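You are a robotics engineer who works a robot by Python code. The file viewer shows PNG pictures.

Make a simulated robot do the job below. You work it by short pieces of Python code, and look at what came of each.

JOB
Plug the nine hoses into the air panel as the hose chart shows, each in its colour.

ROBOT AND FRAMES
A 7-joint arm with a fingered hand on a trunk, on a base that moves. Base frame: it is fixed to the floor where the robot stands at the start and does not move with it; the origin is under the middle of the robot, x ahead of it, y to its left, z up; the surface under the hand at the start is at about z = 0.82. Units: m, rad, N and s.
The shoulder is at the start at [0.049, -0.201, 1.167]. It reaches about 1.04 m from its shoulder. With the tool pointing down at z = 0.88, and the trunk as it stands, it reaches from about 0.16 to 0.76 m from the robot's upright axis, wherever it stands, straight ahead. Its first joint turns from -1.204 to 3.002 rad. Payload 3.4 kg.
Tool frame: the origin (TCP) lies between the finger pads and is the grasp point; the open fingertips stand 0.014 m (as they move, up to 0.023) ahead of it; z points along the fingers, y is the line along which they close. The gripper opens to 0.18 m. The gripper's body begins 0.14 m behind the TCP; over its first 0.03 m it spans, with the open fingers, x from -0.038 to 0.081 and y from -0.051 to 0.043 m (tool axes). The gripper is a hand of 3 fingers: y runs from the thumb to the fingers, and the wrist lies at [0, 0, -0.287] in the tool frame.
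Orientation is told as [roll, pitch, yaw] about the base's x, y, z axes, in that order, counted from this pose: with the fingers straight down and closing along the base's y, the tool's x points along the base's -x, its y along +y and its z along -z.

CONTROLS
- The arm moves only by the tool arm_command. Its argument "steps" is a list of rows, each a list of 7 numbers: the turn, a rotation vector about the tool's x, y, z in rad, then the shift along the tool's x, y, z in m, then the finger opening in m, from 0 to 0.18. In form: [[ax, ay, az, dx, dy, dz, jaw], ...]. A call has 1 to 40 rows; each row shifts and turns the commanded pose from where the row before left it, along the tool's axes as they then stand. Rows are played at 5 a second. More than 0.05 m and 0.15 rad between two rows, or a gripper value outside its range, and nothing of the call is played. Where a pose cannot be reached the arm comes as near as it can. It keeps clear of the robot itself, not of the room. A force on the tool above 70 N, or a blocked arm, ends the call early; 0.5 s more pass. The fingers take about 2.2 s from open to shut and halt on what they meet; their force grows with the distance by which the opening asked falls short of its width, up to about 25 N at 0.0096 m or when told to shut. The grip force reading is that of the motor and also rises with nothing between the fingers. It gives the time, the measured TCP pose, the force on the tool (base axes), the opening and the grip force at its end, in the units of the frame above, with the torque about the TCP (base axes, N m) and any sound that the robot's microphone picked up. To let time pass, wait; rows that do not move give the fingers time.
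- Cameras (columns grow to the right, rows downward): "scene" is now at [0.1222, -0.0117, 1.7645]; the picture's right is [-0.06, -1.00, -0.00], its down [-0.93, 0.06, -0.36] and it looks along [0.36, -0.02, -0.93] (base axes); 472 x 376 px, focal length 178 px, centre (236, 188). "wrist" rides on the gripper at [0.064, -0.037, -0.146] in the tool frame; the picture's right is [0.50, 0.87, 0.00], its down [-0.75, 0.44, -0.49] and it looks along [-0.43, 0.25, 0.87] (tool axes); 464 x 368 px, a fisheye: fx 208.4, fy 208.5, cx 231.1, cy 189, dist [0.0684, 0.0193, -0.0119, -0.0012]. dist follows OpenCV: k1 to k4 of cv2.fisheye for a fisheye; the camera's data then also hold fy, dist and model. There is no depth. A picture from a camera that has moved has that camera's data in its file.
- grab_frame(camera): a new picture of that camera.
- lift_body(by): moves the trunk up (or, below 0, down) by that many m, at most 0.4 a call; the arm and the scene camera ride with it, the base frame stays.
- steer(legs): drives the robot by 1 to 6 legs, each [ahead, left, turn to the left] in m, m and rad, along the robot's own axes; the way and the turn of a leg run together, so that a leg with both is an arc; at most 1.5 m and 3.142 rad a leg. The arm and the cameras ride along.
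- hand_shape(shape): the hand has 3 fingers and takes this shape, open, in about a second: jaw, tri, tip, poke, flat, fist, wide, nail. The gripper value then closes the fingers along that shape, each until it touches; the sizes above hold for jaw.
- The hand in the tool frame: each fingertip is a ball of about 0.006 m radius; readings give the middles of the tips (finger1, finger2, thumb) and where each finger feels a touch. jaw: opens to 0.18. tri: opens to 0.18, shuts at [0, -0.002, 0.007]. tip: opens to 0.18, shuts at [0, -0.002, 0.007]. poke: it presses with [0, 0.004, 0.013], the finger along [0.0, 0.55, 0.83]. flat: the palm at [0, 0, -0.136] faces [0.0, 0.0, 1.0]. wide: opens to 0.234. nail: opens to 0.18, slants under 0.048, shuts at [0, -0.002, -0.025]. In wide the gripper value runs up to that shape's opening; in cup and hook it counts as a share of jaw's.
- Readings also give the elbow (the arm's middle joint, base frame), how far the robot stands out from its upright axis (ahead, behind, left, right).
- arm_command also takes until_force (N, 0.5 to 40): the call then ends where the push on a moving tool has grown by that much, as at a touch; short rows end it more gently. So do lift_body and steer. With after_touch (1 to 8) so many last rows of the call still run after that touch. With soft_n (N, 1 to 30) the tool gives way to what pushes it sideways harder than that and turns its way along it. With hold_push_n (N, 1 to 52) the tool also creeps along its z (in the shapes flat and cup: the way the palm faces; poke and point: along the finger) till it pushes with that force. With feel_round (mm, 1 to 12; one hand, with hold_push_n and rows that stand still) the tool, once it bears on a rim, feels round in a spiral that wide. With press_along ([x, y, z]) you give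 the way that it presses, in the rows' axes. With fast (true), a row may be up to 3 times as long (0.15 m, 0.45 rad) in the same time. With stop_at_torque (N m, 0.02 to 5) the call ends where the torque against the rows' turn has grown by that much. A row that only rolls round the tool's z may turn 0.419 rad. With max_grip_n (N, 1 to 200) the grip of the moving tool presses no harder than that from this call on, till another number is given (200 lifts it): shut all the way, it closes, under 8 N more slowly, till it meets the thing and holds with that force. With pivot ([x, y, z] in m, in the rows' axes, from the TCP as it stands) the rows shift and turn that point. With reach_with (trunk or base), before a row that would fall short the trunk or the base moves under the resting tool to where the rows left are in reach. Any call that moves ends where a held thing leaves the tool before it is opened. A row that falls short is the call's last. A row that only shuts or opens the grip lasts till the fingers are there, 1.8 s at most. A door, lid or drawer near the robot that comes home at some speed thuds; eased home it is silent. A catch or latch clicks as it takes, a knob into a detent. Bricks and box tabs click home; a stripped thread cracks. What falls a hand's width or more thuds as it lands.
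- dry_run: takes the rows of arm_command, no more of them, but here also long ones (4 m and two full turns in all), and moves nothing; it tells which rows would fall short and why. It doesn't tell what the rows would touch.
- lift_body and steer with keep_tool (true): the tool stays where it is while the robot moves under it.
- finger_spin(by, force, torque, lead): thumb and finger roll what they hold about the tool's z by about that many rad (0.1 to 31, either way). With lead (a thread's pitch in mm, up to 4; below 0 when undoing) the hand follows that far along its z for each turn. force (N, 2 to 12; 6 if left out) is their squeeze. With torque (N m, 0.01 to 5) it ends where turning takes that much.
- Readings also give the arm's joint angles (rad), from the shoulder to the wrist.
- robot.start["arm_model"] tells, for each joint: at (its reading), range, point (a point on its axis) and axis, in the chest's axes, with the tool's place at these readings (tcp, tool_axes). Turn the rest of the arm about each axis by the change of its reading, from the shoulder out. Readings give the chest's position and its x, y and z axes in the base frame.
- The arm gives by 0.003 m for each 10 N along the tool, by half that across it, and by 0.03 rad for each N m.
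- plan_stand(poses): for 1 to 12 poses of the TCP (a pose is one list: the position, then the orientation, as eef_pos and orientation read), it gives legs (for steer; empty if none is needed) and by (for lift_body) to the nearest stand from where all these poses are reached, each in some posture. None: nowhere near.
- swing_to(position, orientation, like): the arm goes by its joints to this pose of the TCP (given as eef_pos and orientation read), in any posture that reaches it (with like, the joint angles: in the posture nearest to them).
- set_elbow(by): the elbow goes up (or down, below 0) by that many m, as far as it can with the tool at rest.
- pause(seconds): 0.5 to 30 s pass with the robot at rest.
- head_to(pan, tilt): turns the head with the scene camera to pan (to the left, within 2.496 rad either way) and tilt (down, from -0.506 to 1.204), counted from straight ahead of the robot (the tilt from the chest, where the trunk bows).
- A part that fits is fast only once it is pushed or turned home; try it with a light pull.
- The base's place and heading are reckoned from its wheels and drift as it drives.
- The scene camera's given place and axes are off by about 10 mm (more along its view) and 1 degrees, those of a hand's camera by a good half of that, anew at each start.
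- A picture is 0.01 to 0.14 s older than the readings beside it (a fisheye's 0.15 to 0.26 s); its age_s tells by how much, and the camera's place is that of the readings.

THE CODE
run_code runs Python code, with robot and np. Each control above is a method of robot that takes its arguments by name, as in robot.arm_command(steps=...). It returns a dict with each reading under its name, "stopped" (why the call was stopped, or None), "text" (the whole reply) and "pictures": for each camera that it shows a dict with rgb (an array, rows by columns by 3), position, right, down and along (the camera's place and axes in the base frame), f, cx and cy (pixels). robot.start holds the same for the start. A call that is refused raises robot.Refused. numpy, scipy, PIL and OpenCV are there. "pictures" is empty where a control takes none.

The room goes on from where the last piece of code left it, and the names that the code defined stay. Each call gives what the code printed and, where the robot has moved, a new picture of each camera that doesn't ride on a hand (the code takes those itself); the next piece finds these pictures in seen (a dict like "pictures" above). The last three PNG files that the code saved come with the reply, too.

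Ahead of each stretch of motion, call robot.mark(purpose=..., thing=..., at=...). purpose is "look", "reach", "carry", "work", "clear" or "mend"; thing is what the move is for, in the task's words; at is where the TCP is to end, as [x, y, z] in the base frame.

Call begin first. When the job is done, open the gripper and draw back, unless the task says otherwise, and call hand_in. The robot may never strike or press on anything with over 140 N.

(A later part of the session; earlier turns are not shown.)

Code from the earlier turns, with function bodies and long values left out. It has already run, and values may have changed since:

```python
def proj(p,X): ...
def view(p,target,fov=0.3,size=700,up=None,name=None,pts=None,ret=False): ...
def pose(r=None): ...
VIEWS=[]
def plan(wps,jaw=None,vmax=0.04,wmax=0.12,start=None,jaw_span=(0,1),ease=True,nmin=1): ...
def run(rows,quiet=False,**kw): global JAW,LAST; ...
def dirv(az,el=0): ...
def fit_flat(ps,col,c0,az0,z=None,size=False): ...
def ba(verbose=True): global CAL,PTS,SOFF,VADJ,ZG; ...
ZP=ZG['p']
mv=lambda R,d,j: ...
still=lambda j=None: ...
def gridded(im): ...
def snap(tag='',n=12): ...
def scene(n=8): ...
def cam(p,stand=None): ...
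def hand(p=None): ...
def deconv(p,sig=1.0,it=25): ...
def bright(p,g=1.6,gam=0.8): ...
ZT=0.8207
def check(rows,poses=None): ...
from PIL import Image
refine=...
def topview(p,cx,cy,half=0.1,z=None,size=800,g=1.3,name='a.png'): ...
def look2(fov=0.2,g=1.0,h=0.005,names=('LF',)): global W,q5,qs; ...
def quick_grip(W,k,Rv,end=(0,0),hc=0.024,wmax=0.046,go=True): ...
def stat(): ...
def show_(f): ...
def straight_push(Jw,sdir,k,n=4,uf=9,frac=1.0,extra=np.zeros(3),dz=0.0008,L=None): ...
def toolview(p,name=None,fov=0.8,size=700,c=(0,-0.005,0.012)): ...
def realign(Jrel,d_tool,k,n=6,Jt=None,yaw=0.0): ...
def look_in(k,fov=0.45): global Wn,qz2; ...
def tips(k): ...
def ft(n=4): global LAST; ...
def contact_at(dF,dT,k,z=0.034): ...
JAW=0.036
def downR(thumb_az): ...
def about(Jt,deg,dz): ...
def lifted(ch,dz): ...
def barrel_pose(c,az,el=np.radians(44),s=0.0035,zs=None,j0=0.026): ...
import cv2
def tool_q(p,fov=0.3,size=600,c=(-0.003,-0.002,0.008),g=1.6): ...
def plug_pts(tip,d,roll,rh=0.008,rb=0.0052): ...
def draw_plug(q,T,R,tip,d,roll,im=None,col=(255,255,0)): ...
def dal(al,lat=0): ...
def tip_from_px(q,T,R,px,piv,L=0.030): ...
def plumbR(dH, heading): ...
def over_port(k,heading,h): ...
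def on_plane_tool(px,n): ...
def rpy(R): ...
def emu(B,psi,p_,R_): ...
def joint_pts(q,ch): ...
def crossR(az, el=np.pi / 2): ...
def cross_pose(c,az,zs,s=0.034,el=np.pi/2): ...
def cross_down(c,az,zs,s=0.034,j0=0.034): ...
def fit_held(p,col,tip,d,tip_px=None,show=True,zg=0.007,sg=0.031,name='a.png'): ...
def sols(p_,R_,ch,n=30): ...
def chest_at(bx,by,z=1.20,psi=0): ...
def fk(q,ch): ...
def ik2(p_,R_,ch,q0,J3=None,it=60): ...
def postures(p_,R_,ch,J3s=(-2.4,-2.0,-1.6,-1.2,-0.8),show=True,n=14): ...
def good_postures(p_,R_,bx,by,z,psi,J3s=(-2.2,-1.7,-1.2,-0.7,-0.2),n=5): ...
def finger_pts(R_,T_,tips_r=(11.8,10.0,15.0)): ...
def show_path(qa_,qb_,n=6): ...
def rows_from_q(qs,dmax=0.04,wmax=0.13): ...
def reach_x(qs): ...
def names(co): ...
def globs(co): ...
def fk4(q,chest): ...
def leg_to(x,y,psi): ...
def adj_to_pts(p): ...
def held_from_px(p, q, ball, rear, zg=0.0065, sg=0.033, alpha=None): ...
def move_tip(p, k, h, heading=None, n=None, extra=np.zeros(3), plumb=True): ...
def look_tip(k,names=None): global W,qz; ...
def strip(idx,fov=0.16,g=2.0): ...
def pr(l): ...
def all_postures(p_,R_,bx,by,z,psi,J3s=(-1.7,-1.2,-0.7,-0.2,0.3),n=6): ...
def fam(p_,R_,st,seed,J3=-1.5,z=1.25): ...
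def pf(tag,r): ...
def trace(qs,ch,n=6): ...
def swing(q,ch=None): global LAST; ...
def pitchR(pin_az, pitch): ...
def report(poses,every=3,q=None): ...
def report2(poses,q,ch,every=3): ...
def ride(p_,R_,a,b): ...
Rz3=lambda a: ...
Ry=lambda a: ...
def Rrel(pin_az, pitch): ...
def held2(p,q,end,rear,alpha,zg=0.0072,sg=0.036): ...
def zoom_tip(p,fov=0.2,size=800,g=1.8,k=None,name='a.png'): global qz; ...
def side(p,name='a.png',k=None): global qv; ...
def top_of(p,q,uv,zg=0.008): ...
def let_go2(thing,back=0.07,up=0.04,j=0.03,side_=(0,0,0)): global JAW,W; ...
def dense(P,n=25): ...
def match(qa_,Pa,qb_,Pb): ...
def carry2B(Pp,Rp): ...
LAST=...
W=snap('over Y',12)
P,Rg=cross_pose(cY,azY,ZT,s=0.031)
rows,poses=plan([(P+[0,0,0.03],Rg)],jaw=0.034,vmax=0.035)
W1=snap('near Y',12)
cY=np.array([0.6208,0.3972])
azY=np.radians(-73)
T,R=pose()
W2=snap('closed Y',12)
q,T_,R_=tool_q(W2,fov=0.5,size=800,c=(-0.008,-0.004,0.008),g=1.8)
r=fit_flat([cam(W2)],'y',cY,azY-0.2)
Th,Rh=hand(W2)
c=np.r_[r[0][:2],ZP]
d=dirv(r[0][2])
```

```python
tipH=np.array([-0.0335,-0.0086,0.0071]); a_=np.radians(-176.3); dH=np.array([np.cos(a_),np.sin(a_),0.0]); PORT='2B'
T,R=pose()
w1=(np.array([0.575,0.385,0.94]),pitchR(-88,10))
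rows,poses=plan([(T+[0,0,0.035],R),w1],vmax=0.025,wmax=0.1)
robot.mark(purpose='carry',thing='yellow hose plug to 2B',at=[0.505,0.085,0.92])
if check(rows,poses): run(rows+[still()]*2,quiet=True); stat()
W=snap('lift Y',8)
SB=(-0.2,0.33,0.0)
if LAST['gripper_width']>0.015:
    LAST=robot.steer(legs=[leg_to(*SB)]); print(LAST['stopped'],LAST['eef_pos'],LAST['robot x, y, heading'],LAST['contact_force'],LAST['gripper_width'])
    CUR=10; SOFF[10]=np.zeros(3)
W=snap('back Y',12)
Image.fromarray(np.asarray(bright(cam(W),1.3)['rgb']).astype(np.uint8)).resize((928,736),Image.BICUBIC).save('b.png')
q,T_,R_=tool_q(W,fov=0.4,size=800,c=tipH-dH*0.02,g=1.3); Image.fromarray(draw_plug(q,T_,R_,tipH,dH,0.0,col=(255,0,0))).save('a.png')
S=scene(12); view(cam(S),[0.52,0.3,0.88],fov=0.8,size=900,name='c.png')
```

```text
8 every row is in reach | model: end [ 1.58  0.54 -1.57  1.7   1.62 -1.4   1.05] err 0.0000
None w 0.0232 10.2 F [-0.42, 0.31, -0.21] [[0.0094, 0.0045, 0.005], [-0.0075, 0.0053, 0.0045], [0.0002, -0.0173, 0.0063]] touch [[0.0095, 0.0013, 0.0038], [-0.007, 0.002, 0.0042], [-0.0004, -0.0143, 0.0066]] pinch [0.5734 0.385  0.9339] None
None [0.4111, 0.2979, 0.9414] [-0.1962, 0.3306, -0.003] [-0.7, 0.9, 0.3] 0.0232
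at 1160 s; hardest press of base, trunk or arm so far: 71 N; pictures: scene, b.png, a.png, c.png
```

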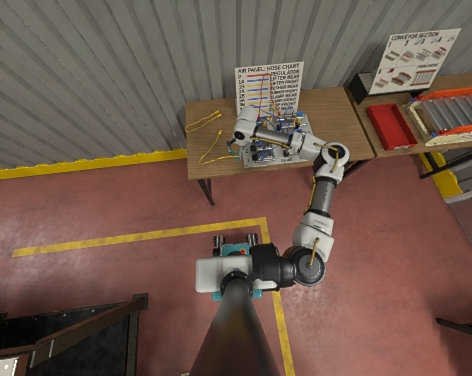

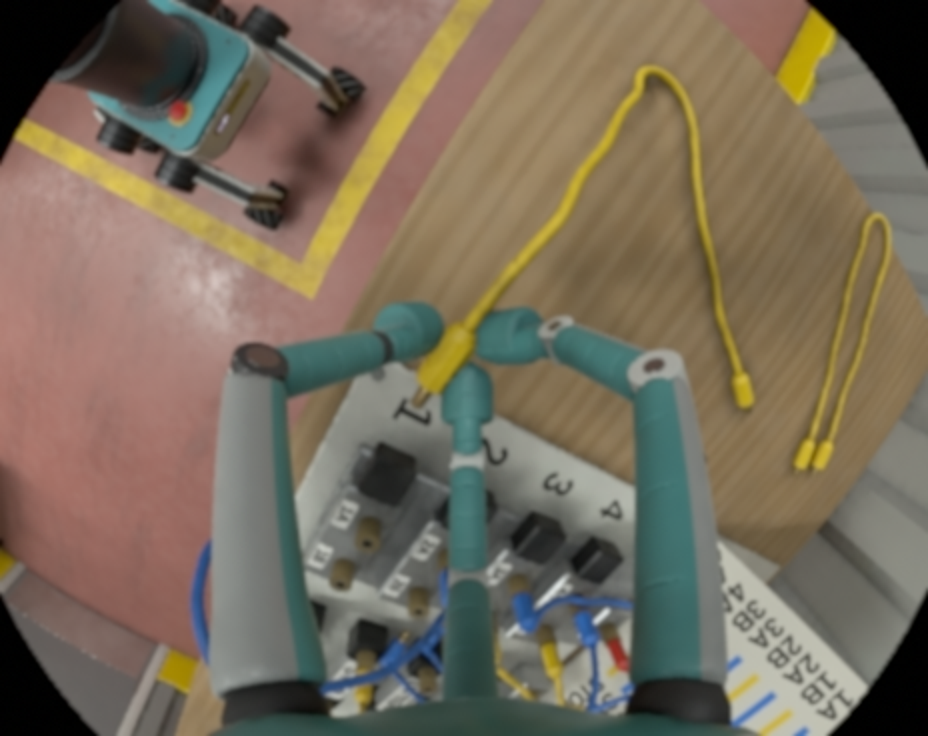

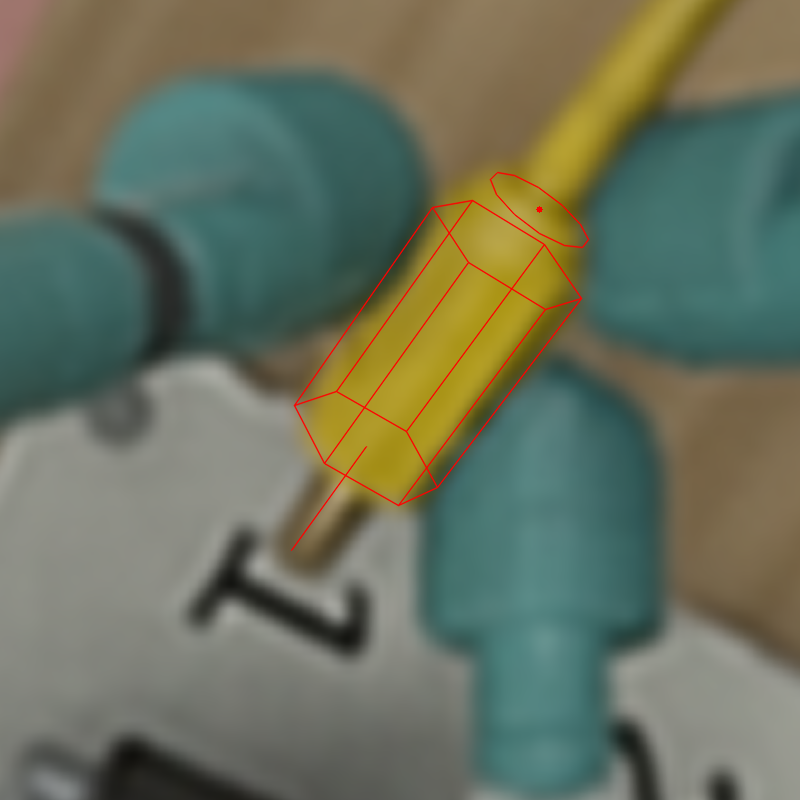

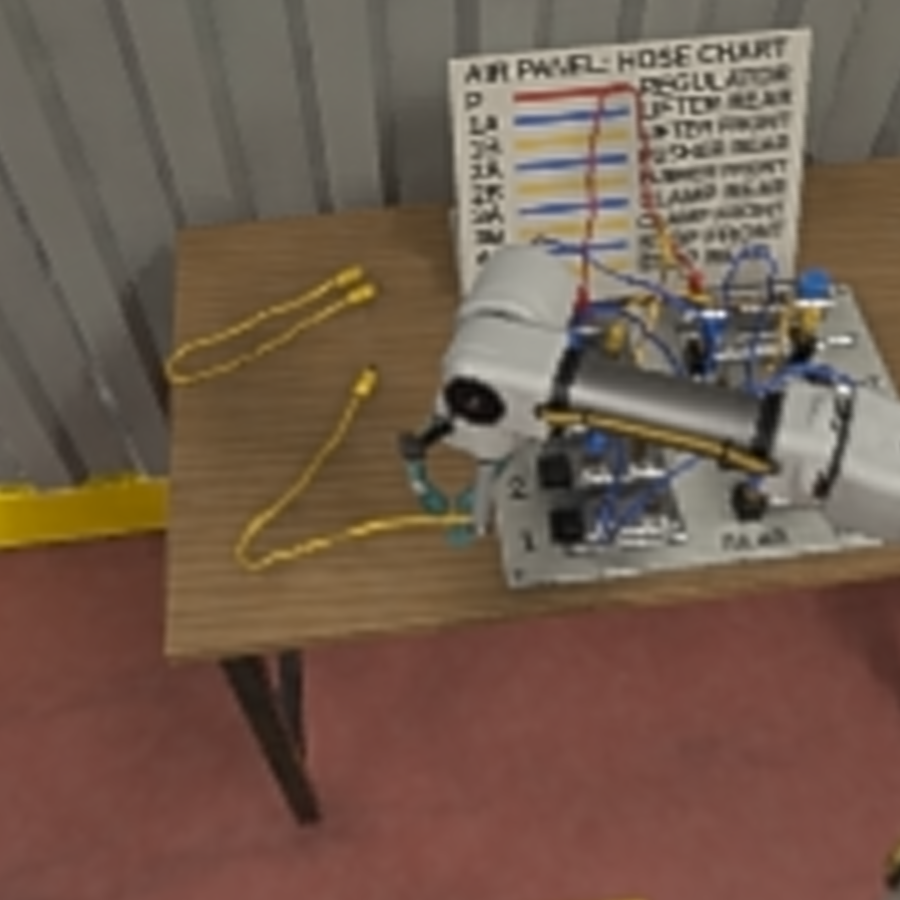

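```python
refine(W,['1A','1B','2B'],search=0.012); adj_to_pts(W)
h2=25
Pe,Re=over_port('2B',np.radians(h2),0.008)
for wps in ([([0.30,0.29,0.94],pitchR(-95,18)),([0.255,0.19,0.935],pitchR(-105,45)),([0.26,0.08,0.93],pitchR(-122,70)),([0.31,0.01,0.925],pitchR(-145,86)),(Pe-dirv(np.radians(h2))*0.15,Re)],
            [([0.31,0.29,0.94],pitchR(-105,18)),([0.27,0.19,0.935],pitchR(-122,42)),([0.28,0.08,0.93],pitchR(-138,68)),([0.32,0.015,0.925],pitchR(-150,86)),(Pe-dirv(np.radians(h2))*0.15,Re)]):
    rows,poses=plan(wps,vmax=0.025,wmax=0.08); report(poses,3); check(rows)
```

```text
ports ['1A', '1B', '2B'] adj [-3.  -1.6  0.3 -1.4  0.8 -1.9] rms px 0.07
ports shifted [ 3.7  2.2 -0.5]
0 tcp [0.4, 0.3, 0.94] q [1.63, 0.55, -1.63, 1.73, 1.67, -1.35, 1.07] e0.000 el [0.18, -0.04, 1.25] fe [0.31, 0.29, 1.23] w [0.41, 0.26, 1.17]
3 tcp [0.34, 0.3, 0.94] q [1.59, 0.71, -1.6, 2.02, 1.6, -1.29, 1.27] e0.000 el [0.15, -0.09, 1.23] fe [0.23, 0.25, 1.23] w [0.33, 0.24, 1.17]
6 tcp [0.28, 0.28, 0.94] q [1.48, 0.93, -1.54, 2.27, 1.51, -1.15, 1.38] e0.000 el [0.09, -0.16, 1.21] fe [0.16, 0.19, 1.21] w [0.27, 0.18, 1.15]
9 tcp [0.26, 0.23, 0.94] q [1.31, 1.23, -1.45, 2.37, 1.55, -0.91, 1.22] e0.000 el [-0.01, -0.22, 1.2] fe [0.12, 0.11, 1.18] w [0.23, 0.09, 1.12]
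12 tcp [0.26, 0.17, 0.93] q [1.16, 1.46, -1.4, 2.35, 1.79, -0.65, 0.9] e0.000 el [-0.1, -0.25, 1.21] fe [0.12, 0.04, 1.17] w [0.2, 0.01, 1.09]
15 tcp [0.26, 0.12, 0.93] q [1.05, 1.59, -1.38, 2.26, 2.28, -0.46, 0.37] e0.000 el [-0.14, -0.25, 1.24] fe [0.13, -0.03, 1.16] w [0.17, -0.06, 1.05]
18 tcp [0.26, 0.08, 0.93] q [1.28, 1.64, -1.7, 2.06, 2.86, -0.51, -0.31] e0.051 el [-0.16, -0.25, 1.24] fe [0.15, -0.13, 1.13] w [0.14, -0.11, 1.01]
21 tcp [0.28, 0.03, 0.93] q [2.27, 1.91, -2.57, 2.05, 2.79, -0.5, -0.23] e0.039 el [-0.24, -0.24, 1.15] fe [0.11, -0.17, 1.11] w [0.13, -0.14, 0.99]
24 tcp [0.31, 0.01, 0.93] q [2.49, 2.18, -2.57, 2.07, 2.56, -0.43, -0.09] e0.138 el [-0.28, -0.19, 1.07] fe [0.08, -0.18, 1.11] w [0.13, -0.16, 1.0]
27 tcp [0.37, 0.02, 0.92] q [2.62, 2.24, -2.57, 2.1, 2.57, -0.19, -0.17] e0.284 el [-0.26, -0.18, 1.04] fe [0.08, -0.17, 1.14] w [0.16, -0.16, 1.04]
28 tcp [0.38, 0.02, 0.92] q [2.64, 2.24, -2.57, 2.1, 2.6, -0.16, -0.21] e0.304 el [-0.26, -0.18, 1.04] fe [0.08, -0.17, 1.14] w [0.16, -0.16, 1.04]
29 every row is in reach
0 tcp [0.4, 0.3, 0.94] q [1.63, 0.55, -1.63, 1.74, 1.66, -1.35, 1.09] e0.000 el [0.18, -0.04, 1.25] fe [0.3, 0.29, 1.23] w [0.4, 0.25, 1.17]
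3 tcp [0.34, 0.29, 0.94] q [1.58, 0.73, -1.6, 2.06, 1.55, -1.27, 1.41] e0.000 el [0.14, -0.1, 1.23] fe [0.22, 0.25, 1.22] w [0.33, 0.23, 1.16]
6 tcp [0.3, 0.28, 0.94] q [1.48, 0.92, -1.56, 2.3, 1.38, -1.15, 1.65] e0.000 el [0.09, -0.16, 1.21] fe [0.15, 0.19, 1.2] w [0.26, 0.19, 1.15]
9 tcp [0.27, 0.23, 0.94] q [1.29, 1.22, -1.49, 2.45, 1.23, -0.92, 1.67] e0.000 el [-0.01, -0.22, 1.19] fe [0.1, 0.12, 1.16] w [0.21, 0.11, 1.13]
12 tcp [0.27, 0.18, 0.93] q [1.09, 1.47, -1.46, 2.49, 1.1, -0.58, 1.65] e0.000 el [-0.1, -0.25, 1.21] fe [0.06, 0.06, 1.12] w [0.18, 0.04, 1.1]
15 tcp [0.27, 0.13, 0.93] q [0.93, 1.62, -1.56, 2.41, 0.63, -0.13, 1.95] e0.000 el [-0.16, -0.25, 1.23] fe [0.02, -0.01, 1.05] w [0.14, -0.02, 1.06]
18 tcp [0.28, 0.08, 0.93] q [2.03, 1.81, -2.57, 2.36, 0.87, 0.01, 1.6] e0.100 el [-0.22, -0.25, 1.19] fe [0.02, -0.03, 1.05] w [0.14, -0.07, 1.06]
21 tcp [0.3, 0.03, 0.93] q [1.46, 1.66, -2.27, 2.25, 1.38, 0.48, 1.16] e0.000 el [-0.18, -0.25, 1.22] fe [0.01, -0.04, 1.01] w [0.11, -0.1, 0.97]
24 tcp [0.35, 0.02, 0.92] q [1.1, 1.48, -1.95, 2.14, 1.58, 0.76, 1.03] e0.000 el [-0.12, -0.25, 1.2] fe [0.05, -0.03, 0.98] w [0.14, -0.09, 0.93]
26 tcp [0.38, 0.02, 0.92] q [0.98, 1.42, -1.8, 2.1, 1.65, 0.77, 0.98] e0.000 el [-0.1, -0.24, 1.18] fe [0.08, -0.02, 0.98] w [0.17, -0.08, 0.92]
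27 every row is in reach
at 1160 s; hardest press of base, trunk or arm so far: 71 N; pictures: scene
```

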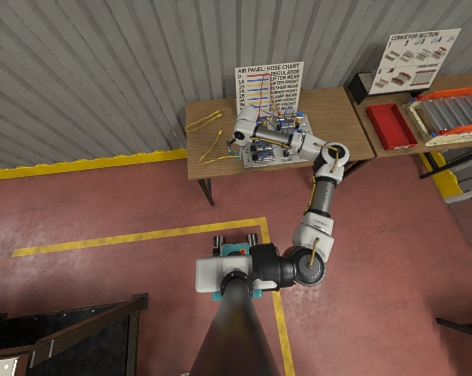

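```python
wps=[([0.305,0.29,0.94],pitchR(-102,18)),([0.265,0.19,0.935],pitchR(-118,43)),([0.275,0.08,0.93],pitchR(-134,69)),([0.32,0.015,0.925],pitchR(-149,86)),(Pe-dirv(np.radians(h2))*0.15,Re)]
rows,poses=plan(wps,vmax=0.025,wmax=0.08); report(poses,3)
ext=[mv(Re,dirv(np.radians(h2))*0.05,JAW)]*3+[mv(Re,[0,0,-0.025],JAW)]
if check(rows+ext):
    run(rows+[still()]*2,quiet=True); stat(); print(LAST['joint angles'],LAST['elbow'])
W=snap('front 2B',16); refine(W,['1A','1B','2B','PF'],search=0.008)
Image.fromarray(np.asarray(bright(cam(W),1.3)['rgb']).astype(np.uint8)).resize((1392,1104),Image.BICUBIC).save('b.png')
q,T_,R_=tool_q(W,fov=0.4,size=800,c=tipH-dH*0.02,g=1.3); Image.fromarray(draw_plug(q,T_,R_,tipH,dH,0.0,col=(255,0,0),im=gridded(np.ascontiguousarray(np.asarray(q['rgb']).astype(np.uint8))))).save('a.png')
S=scene(12); view(cam(S),[0.5,0.2,0.88],fov=0.8,size=900,name='c.png')
```

```text
0 tcp [0.4, 0.3, 0.94] q [1.63, 0.55, -1.63, 1.73, 1.67, -1.35, 1.08] e0.000 el [0.18, -0.04, 1.25] fe [0.3, 0.29, 1.23] w [0.4, 0.25, 1.17]
3 tcp [0.33, 0.29, 0.94] q [1.59, 0.72, -1.6, 2.05, 1.57, -1.28, 1.37] e0.000 el [0.14, -0.1, 1.23] fe [0.22, 0.25, 1.22] w [0.33, 0.24, 1.17]
6 tcp [0.29, 0.28, 0.94] q [1.47, 0.94, -1.55, 2.3, 1.41, -1.14, 1.58] e0.000 el [0.08, -0.16, 1.21] fe [0.15, 0.19, 1.2] w [0.26, 0.19, 1.15]
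9 tcp [0.27, 0.23, 0.94] q [1.29, 1.24, -1.48, 2.44, 1.3, -0.89, 1.56] e0.000 el [-0.02, -0.22, 1.2] fe [0.1, 0.11, 1.17] w [0.21, 0.1, 1.13]
12 tcp [0.27, 0.17, 0.93] q [1.11, 1.48, -1.46, 2.47, 1.26, -0.55, 1.46] e0.000 el [-0.11, -0.25, 1.21] fe [0.06, 0.05, 1.13] w [0.18, 0.03, 1.09]
15 tcp [0.27, 0.12, 0.93] q [0.95, 1.64, -1.48, 2.43, 1.3, -0.16, 1.32] e0.000 el [-0.16, -0.25, 1.24] fe [0.04, 0.0, 1.1] w [0.15, -0.03, 1.05]
18 tcp [0.28, 0.08, 0.93] q [1.88, 1.74, -2.29, 2.26, 2.6, -0.2, 0.07] e0.000 el [-0.2, -0.25, 1.21] fe [0.1, -0.08, 1.13] w [0.12, -0.08, 1.01]
21 tcp [0.3, 0.03, 0.93] q [2.35, 2.02, -2.57, 2.15, 2.61, -0.29, -0.08] e0.096 el [-0.26, -0.22, 1.12] fe [0.09, -0.14, 1.12] w [0.13, -0.13, 1.01]
24 tcp [0.35, 0.02, 0.92] q [2.57, 2.21, -2.57, 2.11, 2.58, -0.22, -0.16] e0.244 el [-0.27, -0.19, 1.05] fe [0.08, -0.17, 1.13] w [0.15, -0.15, 1.03]
26 tcp [0.38, 0.02, 0.92] q [2.64, 2.23, -2.57, 2.1, 2.62, -0.16, -0.22] e0.304 el [-0.26, -0.18, 1.04] fe [0.08, -0.17, 1.14] w [0.16, -0.16, 1.04]
31 every row is in reach
None w 0.0229 10.0 F [-0.08, 0.05, -0.53] [[0.0094, 0.0045, 0.005], [-0.0075, 0.0053, 0.0045], [0.0002, -0.0173, 0.0063]] touch [[0.0096, 0.002, 0.0036], [-0.0079, 0.0008, 0.004], [0.0001, -0.0139, 0.0059]] pinch [0.3827 0.0234 0.922 ] None
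[0.571, 1.428, -1.342, 2.121, 1.655, 0.7, 0.932] [-0.1141, -0.2432, 1.1716]
no ports
at 1167 s; hardest press of base, trunk or arm so far: 71 N; pictures: scene, b.png, a.png, c.png
```

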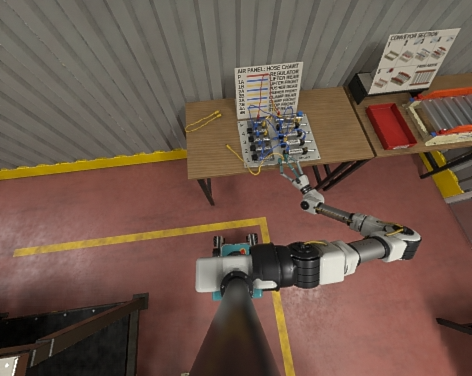

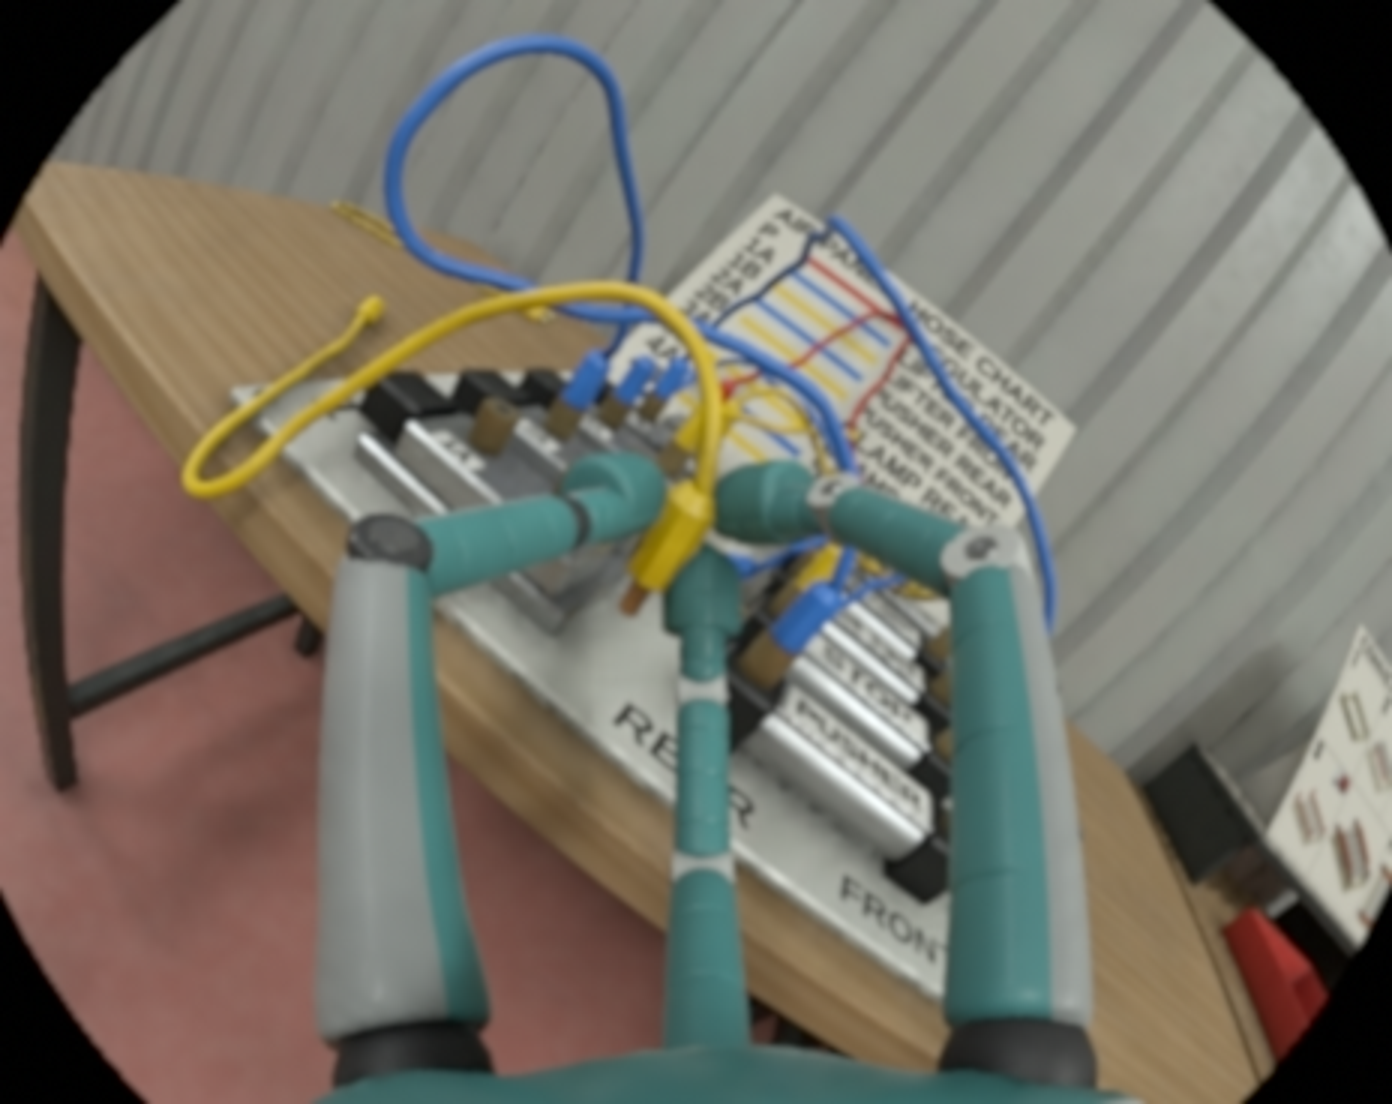

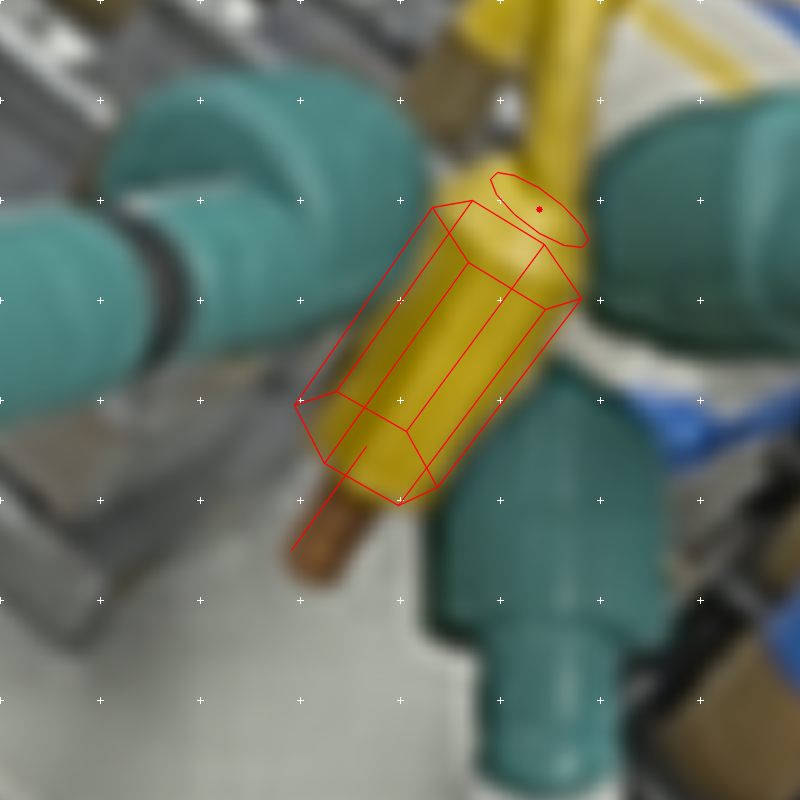

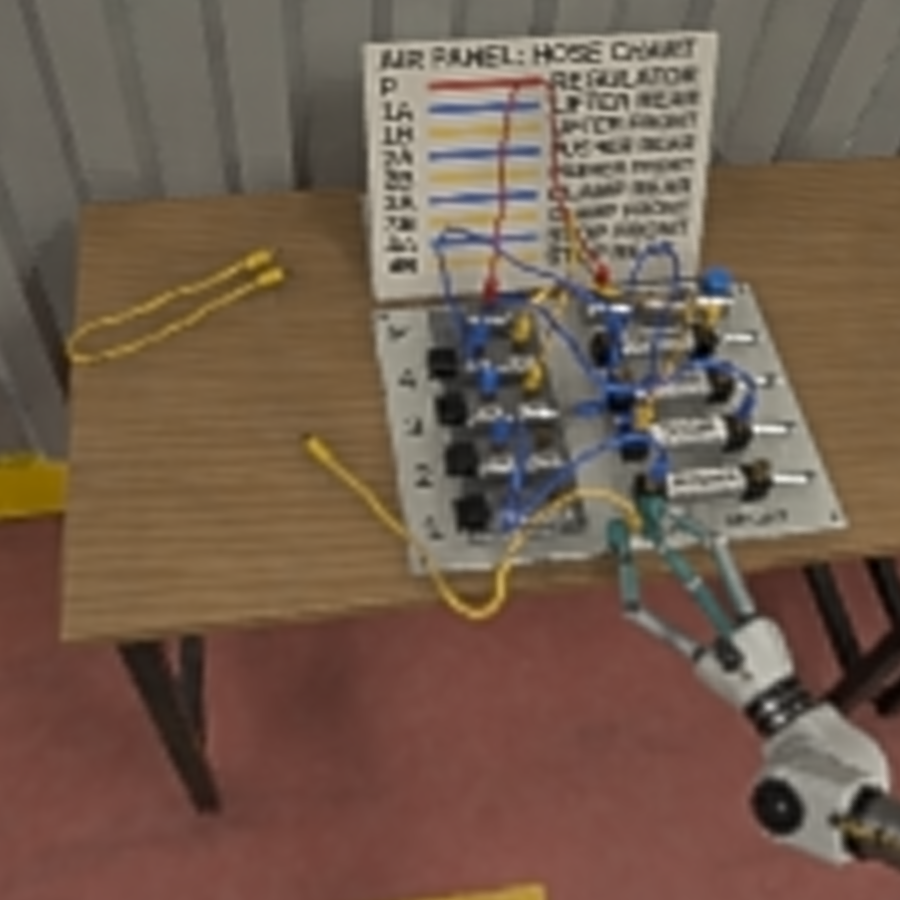

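```python
T_,R_=hand(W)
print('px per mm',[(proj(q,T_+R_@(tipH+np.eye(3)[i]*0.001))-proj(q,T_+R_@tipH)).round(1).tolist() for i in range(3)])
for al in (90,94,98): held2(W,q,(310,571),(535,205),al,zg=0.0058,sg=0.034)
Wl=VIEWS[-2]; ql,_,_=tool_q(Wl,fov=0.4,size=800,c=tipH-dH*0.02,g=1.3); held2(Wl,ql,(299,558),(535,200),90,zg=0.0071,sg=0.034)
```

```text
px per mm [[4.7, -7.5], [9.1, 4.4], [1.0, -5.5]]
tip [-33.9  -6.1   5.8] az 179.4 len 44.0 tip-port [-137.3  -66.9    7.8] dir [ 0.036 -0.075 -0.997]
tip [-32.4  -6.7   3.4] az -179.8 len 42.3 tip-port [-139.8  -67.4    9.3] dir [-0.034 -0.091 -0.995]
tip [-30.9  -7.2   1.1] az -178.9 len 41.0 tip-port [-142.2  -67.8   10.7] dir [-0.103 -0.106 -0.989]
tip [-33.9  -7.5   7.1] az -178.8 len 43.9 tip-port [-114.2  171.1   46.8] dir [ 0.074 -0.982 -0.176]
at 1167 s; hardest press of base, trunk or arm so far: 71 N; pictures: none, as the robot has not moved
```

```python
tipH,dH=held2(W,q,(310,571),(535,205),90.5,zg=0.0062,sg=0.034)
Pe,Re=over_port('2B',np.radians(h2),0.006); hd=dirv(np.radians(h2))
for a_,f,X in finger_pts(Re,Pe-[0,0,0.02]):
    if f in(1.0,) or abs(f-3/7)<1e-6: print(a_,round(f,2),X.round(3))
rows,poses=plan([(Pe-hd*0.11-[0,0,0.008],Re),(Pe-hd*0.06-[0,0,0.006],Re),(Pe-hd*0.025+[0,0,0.002],Re),(Pe,Re)],vmax=0.012,wmax=0.05)
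if check(rows): run(rows+[still()]*3,quiet=True,until_force=4); stat()
W=snap('over 2B',24); refine(W,['2B','1A','1B'],search=0.006); Th,Rh=hand(W); print(((Th+Rh@tipH-PTS[PORT])*1000).round(1)); side(W)
Image.fromarray(np.asarray(bright(cam(W),1.3)['rgb']).astype(np.uint8)).resize((928,736),Image.BICUBIC).save('b.png')
```

```text
tip [-34.   -6.1   5.9] az 179.5 len 43.8 tip-port [-137.2  -66.9    7.8] dir [ 0.027 -0.077 -0.997]
30 0.43 [0.5   0.059 0.928]
30 1.0 [0.469 0.029 0.951]
150 0.43 [0.5   0.06  0.874]
150 1.0 [0.469 0.031 0.85 ]
270 0.43 [0.479 0.103 0.901]
270 1.0 [0.432 0.109 0.901]
15 every row is in reach
None w 0.0169 10.3 F [-0.28, 0.15, -0.48] [[0.0062, 0.006, 0.0048], [-0.0022, 0.0082, 0.0051], [-0.0001, -0.0159, 0.0066]] touch [[0.0037, 0.0041, 0.0055], [-0.0019, 0.0057, 0.0053], [0.001, -0.0122, 0.0065]] pinch [0.5187 0.0865 0.919 ] None
ports ['2B', '1B'] adj [ 0.2 -0.4 -0.6 -0.3  0.6 -0.2] rms px 0.12
[-1.4 -1.3  4.6]
hole px [450. 642.] per mm [[2.6, -5.6], [-10.5, -1.4], [0.0, -9.2]]
at 1176 s; hardest press of base, trunk or arm so far: 71 N; pictures: scene, a.png, b.png
```

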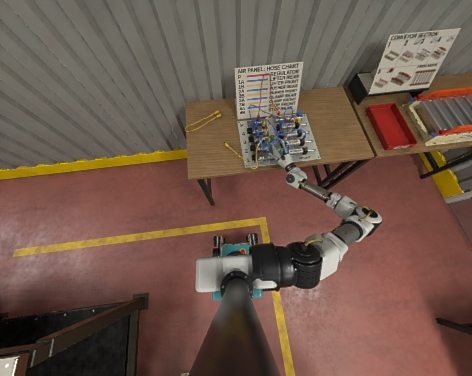

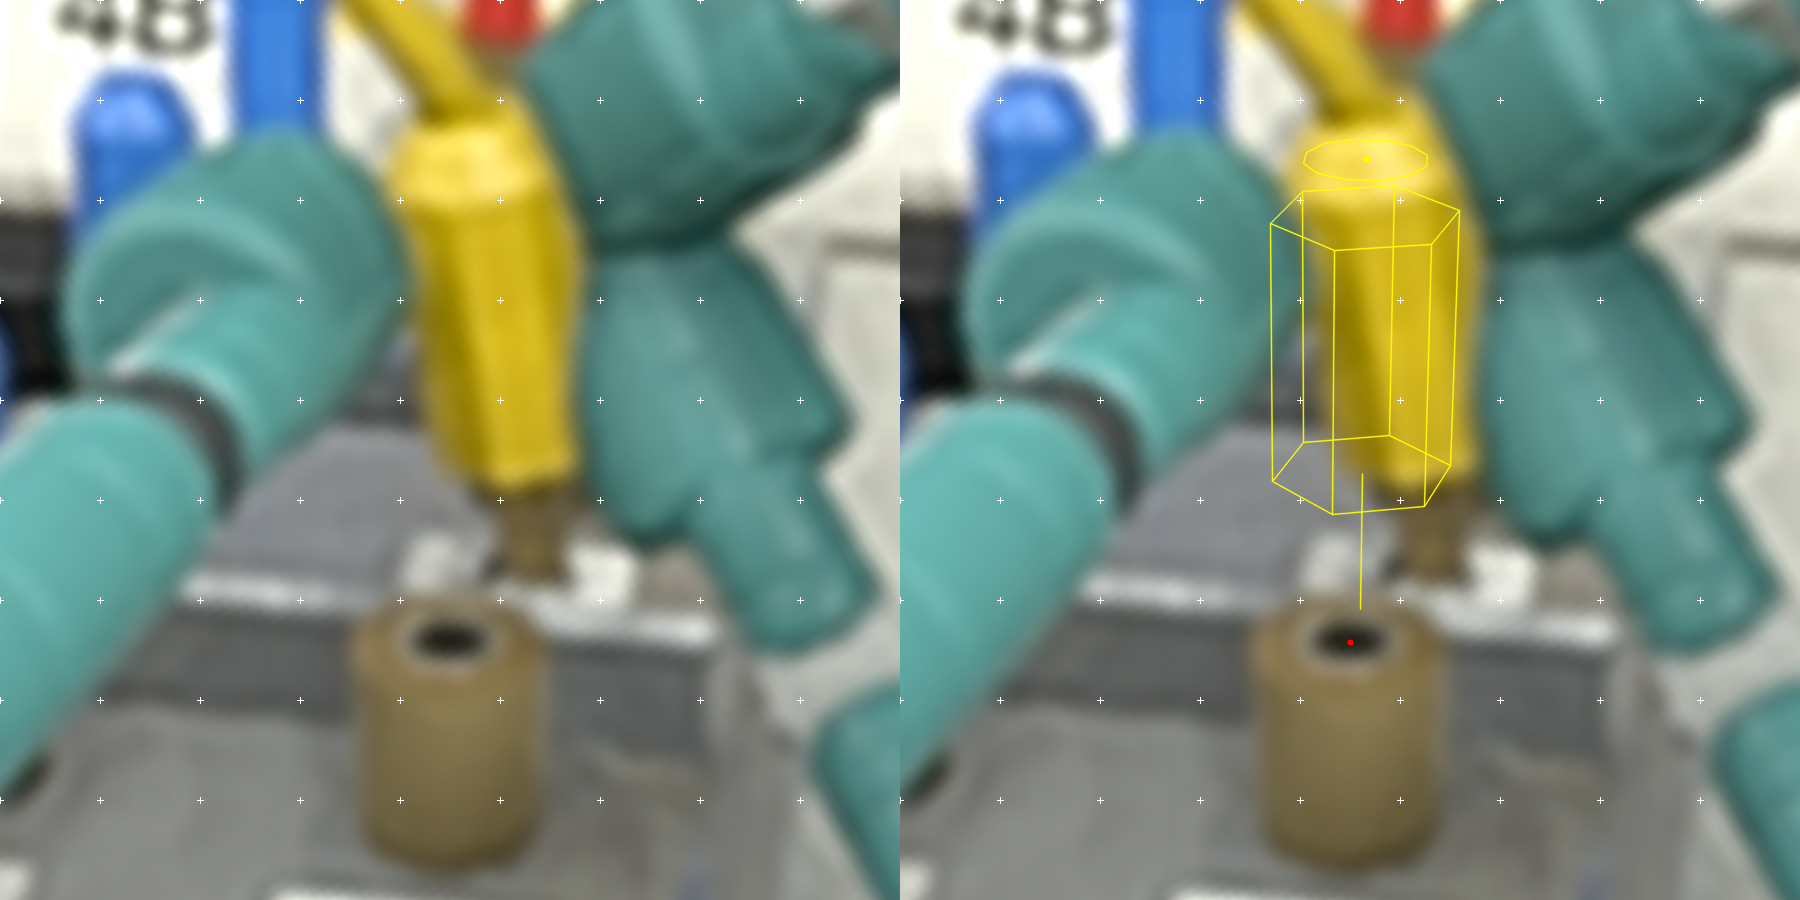

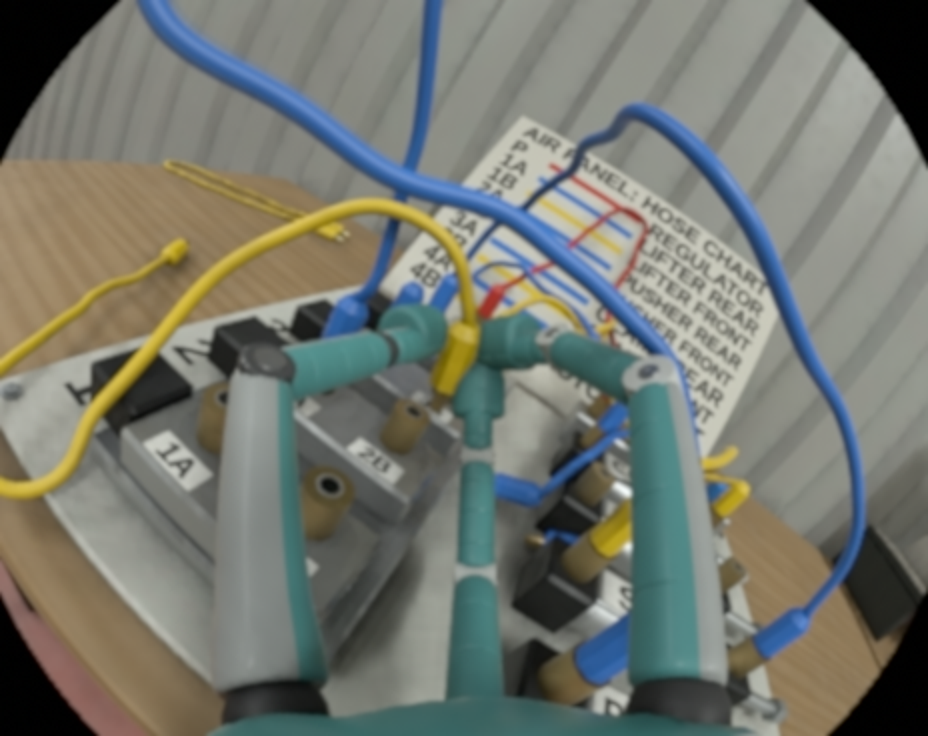

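```python
W2=snap('over 2B',48); W2['adj']=W['adj']
qv=view(bright(deconv(cam(W2),1.0,20),2.0),np.array(PTS['2B'])+[0.003,-0.004,0.024],fov=0.33,size=1000,up=[0,0,1],ret=True)
im=gridded(np.ascontiguousarray(np.asarray(qv['rgb']).astype(np.uint8))); im2=im.copy()
for k,dz in (('3B',0),('3B',-0.022),('3B',0.029),('2B',0)):
    U=np.array([proj(qv,np.array(PTS[k])+[0,0,dz]+0.008*np.array([np.cos(a),np.sin(a),0])) for a in np.linspace(0,2*np.pi,40)]); cv2.polylines(im2,[np.round(U).astype(np.int32)],False,(255,0,0),1,cv2.LINE_AA)
Image.fromarray(np.hstack([im,im2])).save('a.png')
```

```text
at 1185 s; hardest press of base, trunk or arm so far: 71 N; pictures: a.png
```

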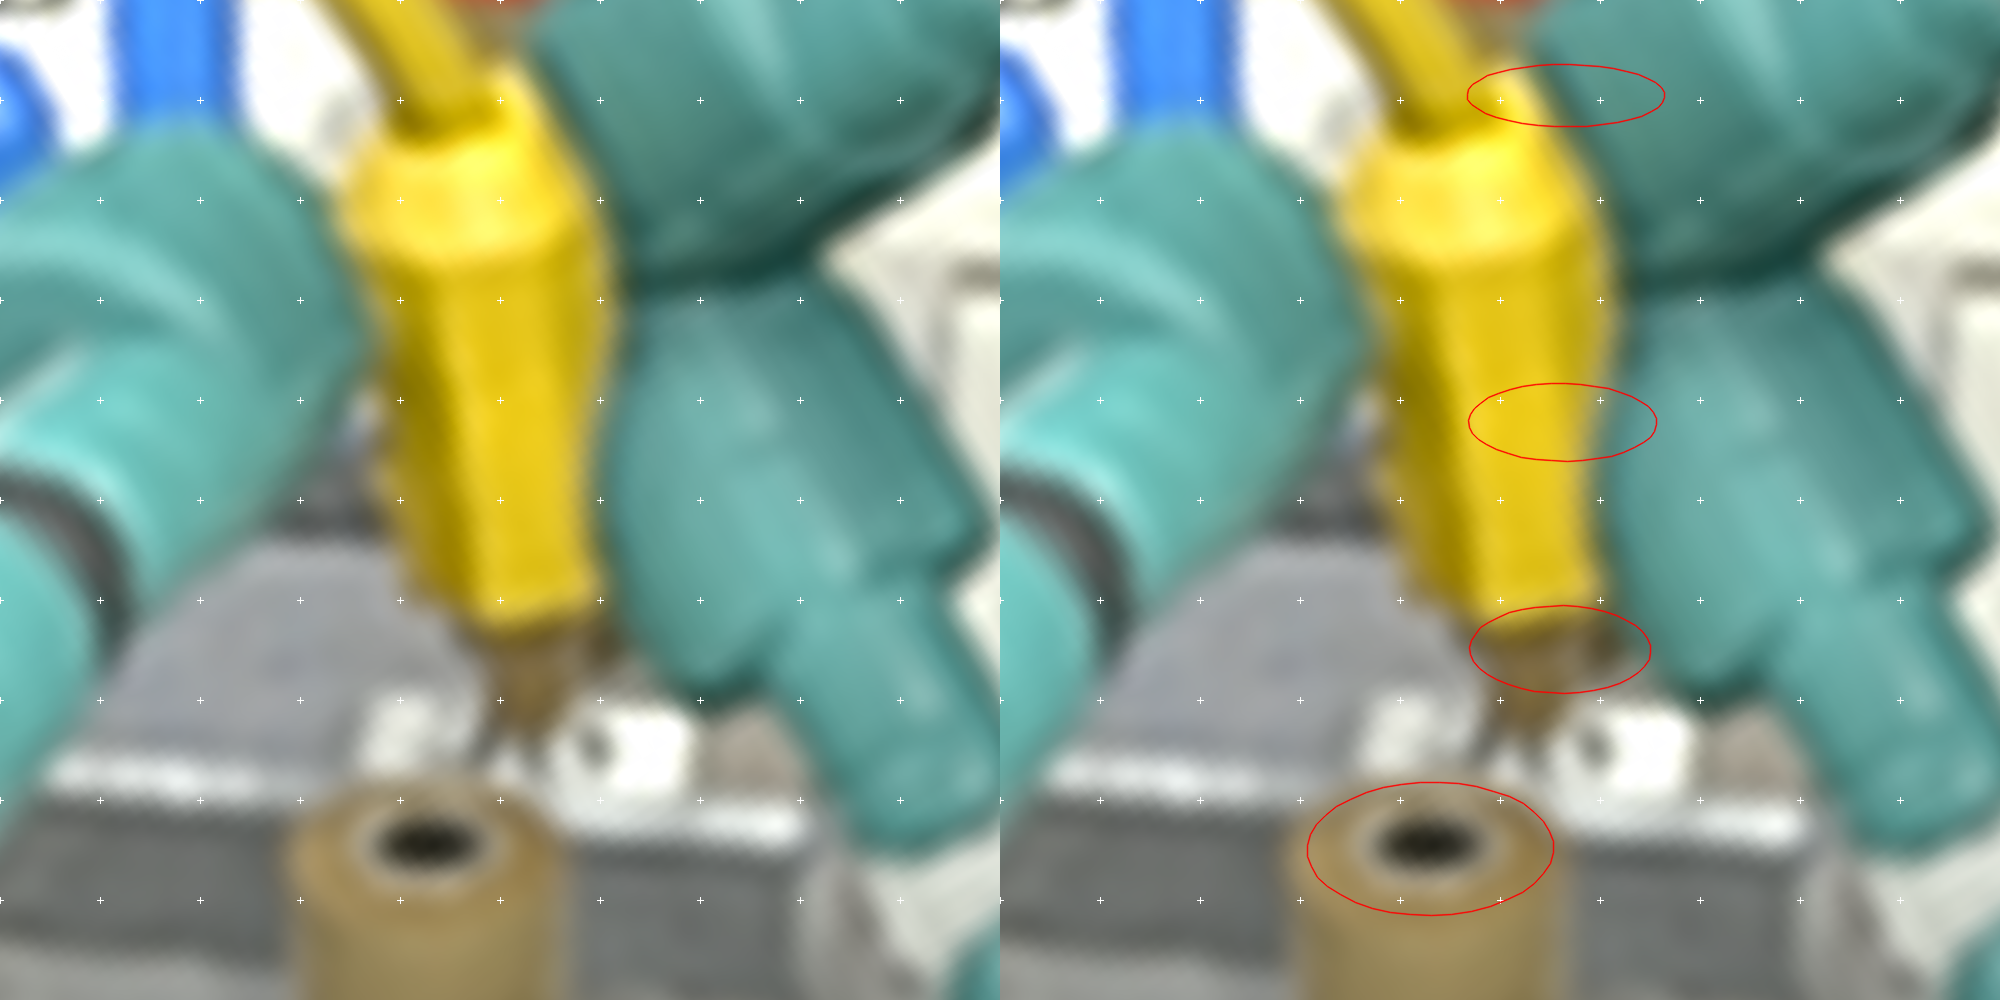

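```python
for al in (78,81,84,87): print(al,end=' '); held2(W2,qv,(524,722),(447,140),al,zg=0.006,sg=0.033)
```

```text
78 tip [-33.    0.8  12.9] az 170.0 len 46.0 tip-port [ 7.8 -4.6  5.4] dir [ 0.258 -0.046 -0.965]
81 tip [-32.    0.4  11.2] az 170.6 len 44.0 tip-port [ 6.1 -4.9  6.5] dir [ 0.209 -0.061 -0.976]
84 tip [-31.   -0.1   9.4] az 171.1 len 42.4 tip-port [ 4.3 -5.3  7.5] dir [ 0.158 -0.076 -0.984]
87 tip [-29.9  -0.5   7.7] az 171.6 len 40.9 tip-port [ 2.6 -5.7  8.5] dir [ 0.108 -0.091 -0.99 ]
at 1185 s; hardest press of base, trunk or arm so far: 71 N; pictures: none, as the robot has not moved
```

```python
tipH,dH=held2(W2,qv,(524,722),(447,140),81.5,zg=0.006,sg=0.033)
rows,Tn,Rn=move_tip(W2,'2B',0.003,heading=np.radians(h2))
for a_,f,X in finger_pts(Rn,Tn-[0,0,0.017]):
    if f in(1.0,) or abs(f-3/7)<1e-6: print(a_,round(f,2),X.round(3))
if check(rows): run(rows+[still()]*2,quiet=True); stat()
W=snap('over 2B',16); refine(W,['2B','1A','1B'],search=0.005); Th,Rh=hand(W); print(((Th+Rh@tipH-PTS[PORT])*1000).round(1)); side(W)
```

```text
tip [-31.8   0.3  10.9] az 170.7 len 43.7 tip-port [ 5.8 -5.   6.6] dir [ 0.2   -0.064 -0.978]
30 0.43 [0.504 0.059 0.929]
30 1.0 [0.478 0.029 0.955]
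150 0.43 [0.493 0.064 0.876]
150 1.0 [0.458 0.037 0.857]
270 0.43 [0.479 0.106 0.91 ]
270 1.0 [0.434 0.112 0.92 ]
7 every row is in reach
None w 0.0165 9.8 F [-0.78, -0.29, -0.68] [[0.0061, 0.0067, 0.0048], [-0.0022, 0.0082, 0.0051], [-0.0001, -0.0157, 0.0073]] touch [[0.0029, 0.0046, 0.0048], [-0.0017, 0.0047, 0.0058], [0.0006, -0.013, 0.006]] pinch [0.5205 0.0892 0.9163] None
ports ['2B', '1B'] adj [-0.1  0.2 -0.6  0.   0.5  0.7] rms px 0.2
[1.  0.3 3.3]
hole px [450. 622.] per mm [[2.8, -6.8], [-10.3, -1.8], [0.0, -8.1]]
at 1192 s; hardest press of base, trunk or arm so far: 71 N; pictures: scene, a.png
```

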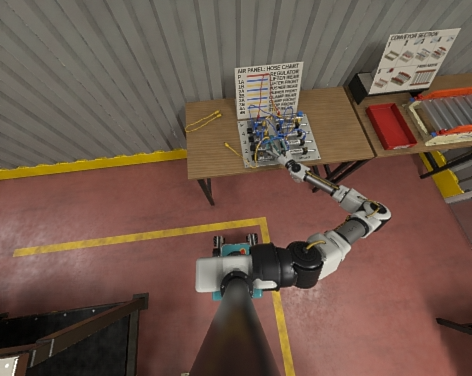

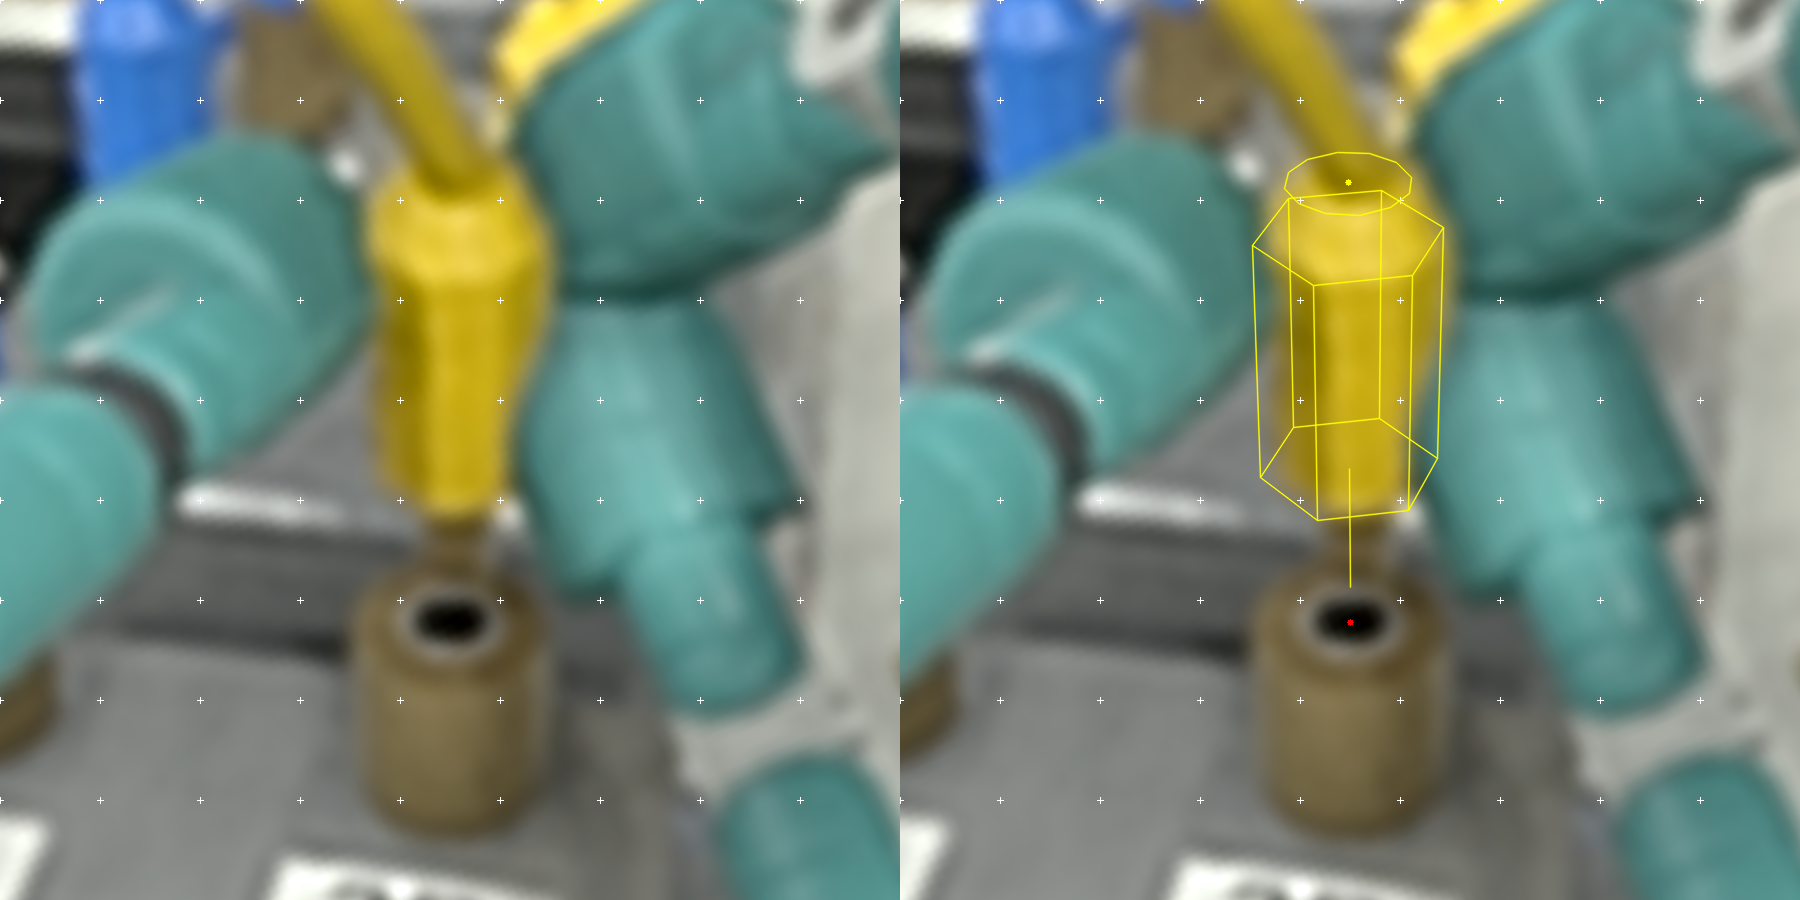

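```python
T,R=pose(); lf=dirv(np.radians(h2+90-10))
run([mv(R,-dirv(np.radians(15))*0.002+lf*0.0007,JAW)],quiet=True)
run([mv(R,[0,0,-0.0015],JAW)]*7+[still()]*2,quiet=True,until_force=2.5); stat()
W=snap('at 2B',16); refine(W,['1A','1B'],search=0.004); Th,Rh=hand(W); print(((Th+Rh@tipH-PTS[PORT])*1000).round(1)); side(W)
```

```text
stopped in row 6: the force on the tool changed by as much as was asked; the commanded pose now lies on the row's line, as far along as the tool got w 0.0164 10.1 F [-0.9, 0.9, 0.5] [[0.0048, 0.0057, 0.0055], [-0.0022, 0.0082, 0.0051], [-0.0001, -0.0157, 0.0073]] touch [[0.0027, 0.0042, 0.0054], [-0.0013, 0.0046, 0.0053], [0.0012, -0.0126, 0.0059]] pinch [0.5175 0.0899 0.9108] None
ports ['1B'] adj [ 0.1 -0.3  0.  -0.2 -0.1 -0.1] rms px 0.02
[-1.2  0.5 -1. ]
hole px [450. 626.] per mm [[2.7, -6.6], [-10.4, -1.7], [0.0, -8.3]]
at 1198 s; hardest press of base, trunk or arm so far: 71 N; pictures: scene, a.png
```

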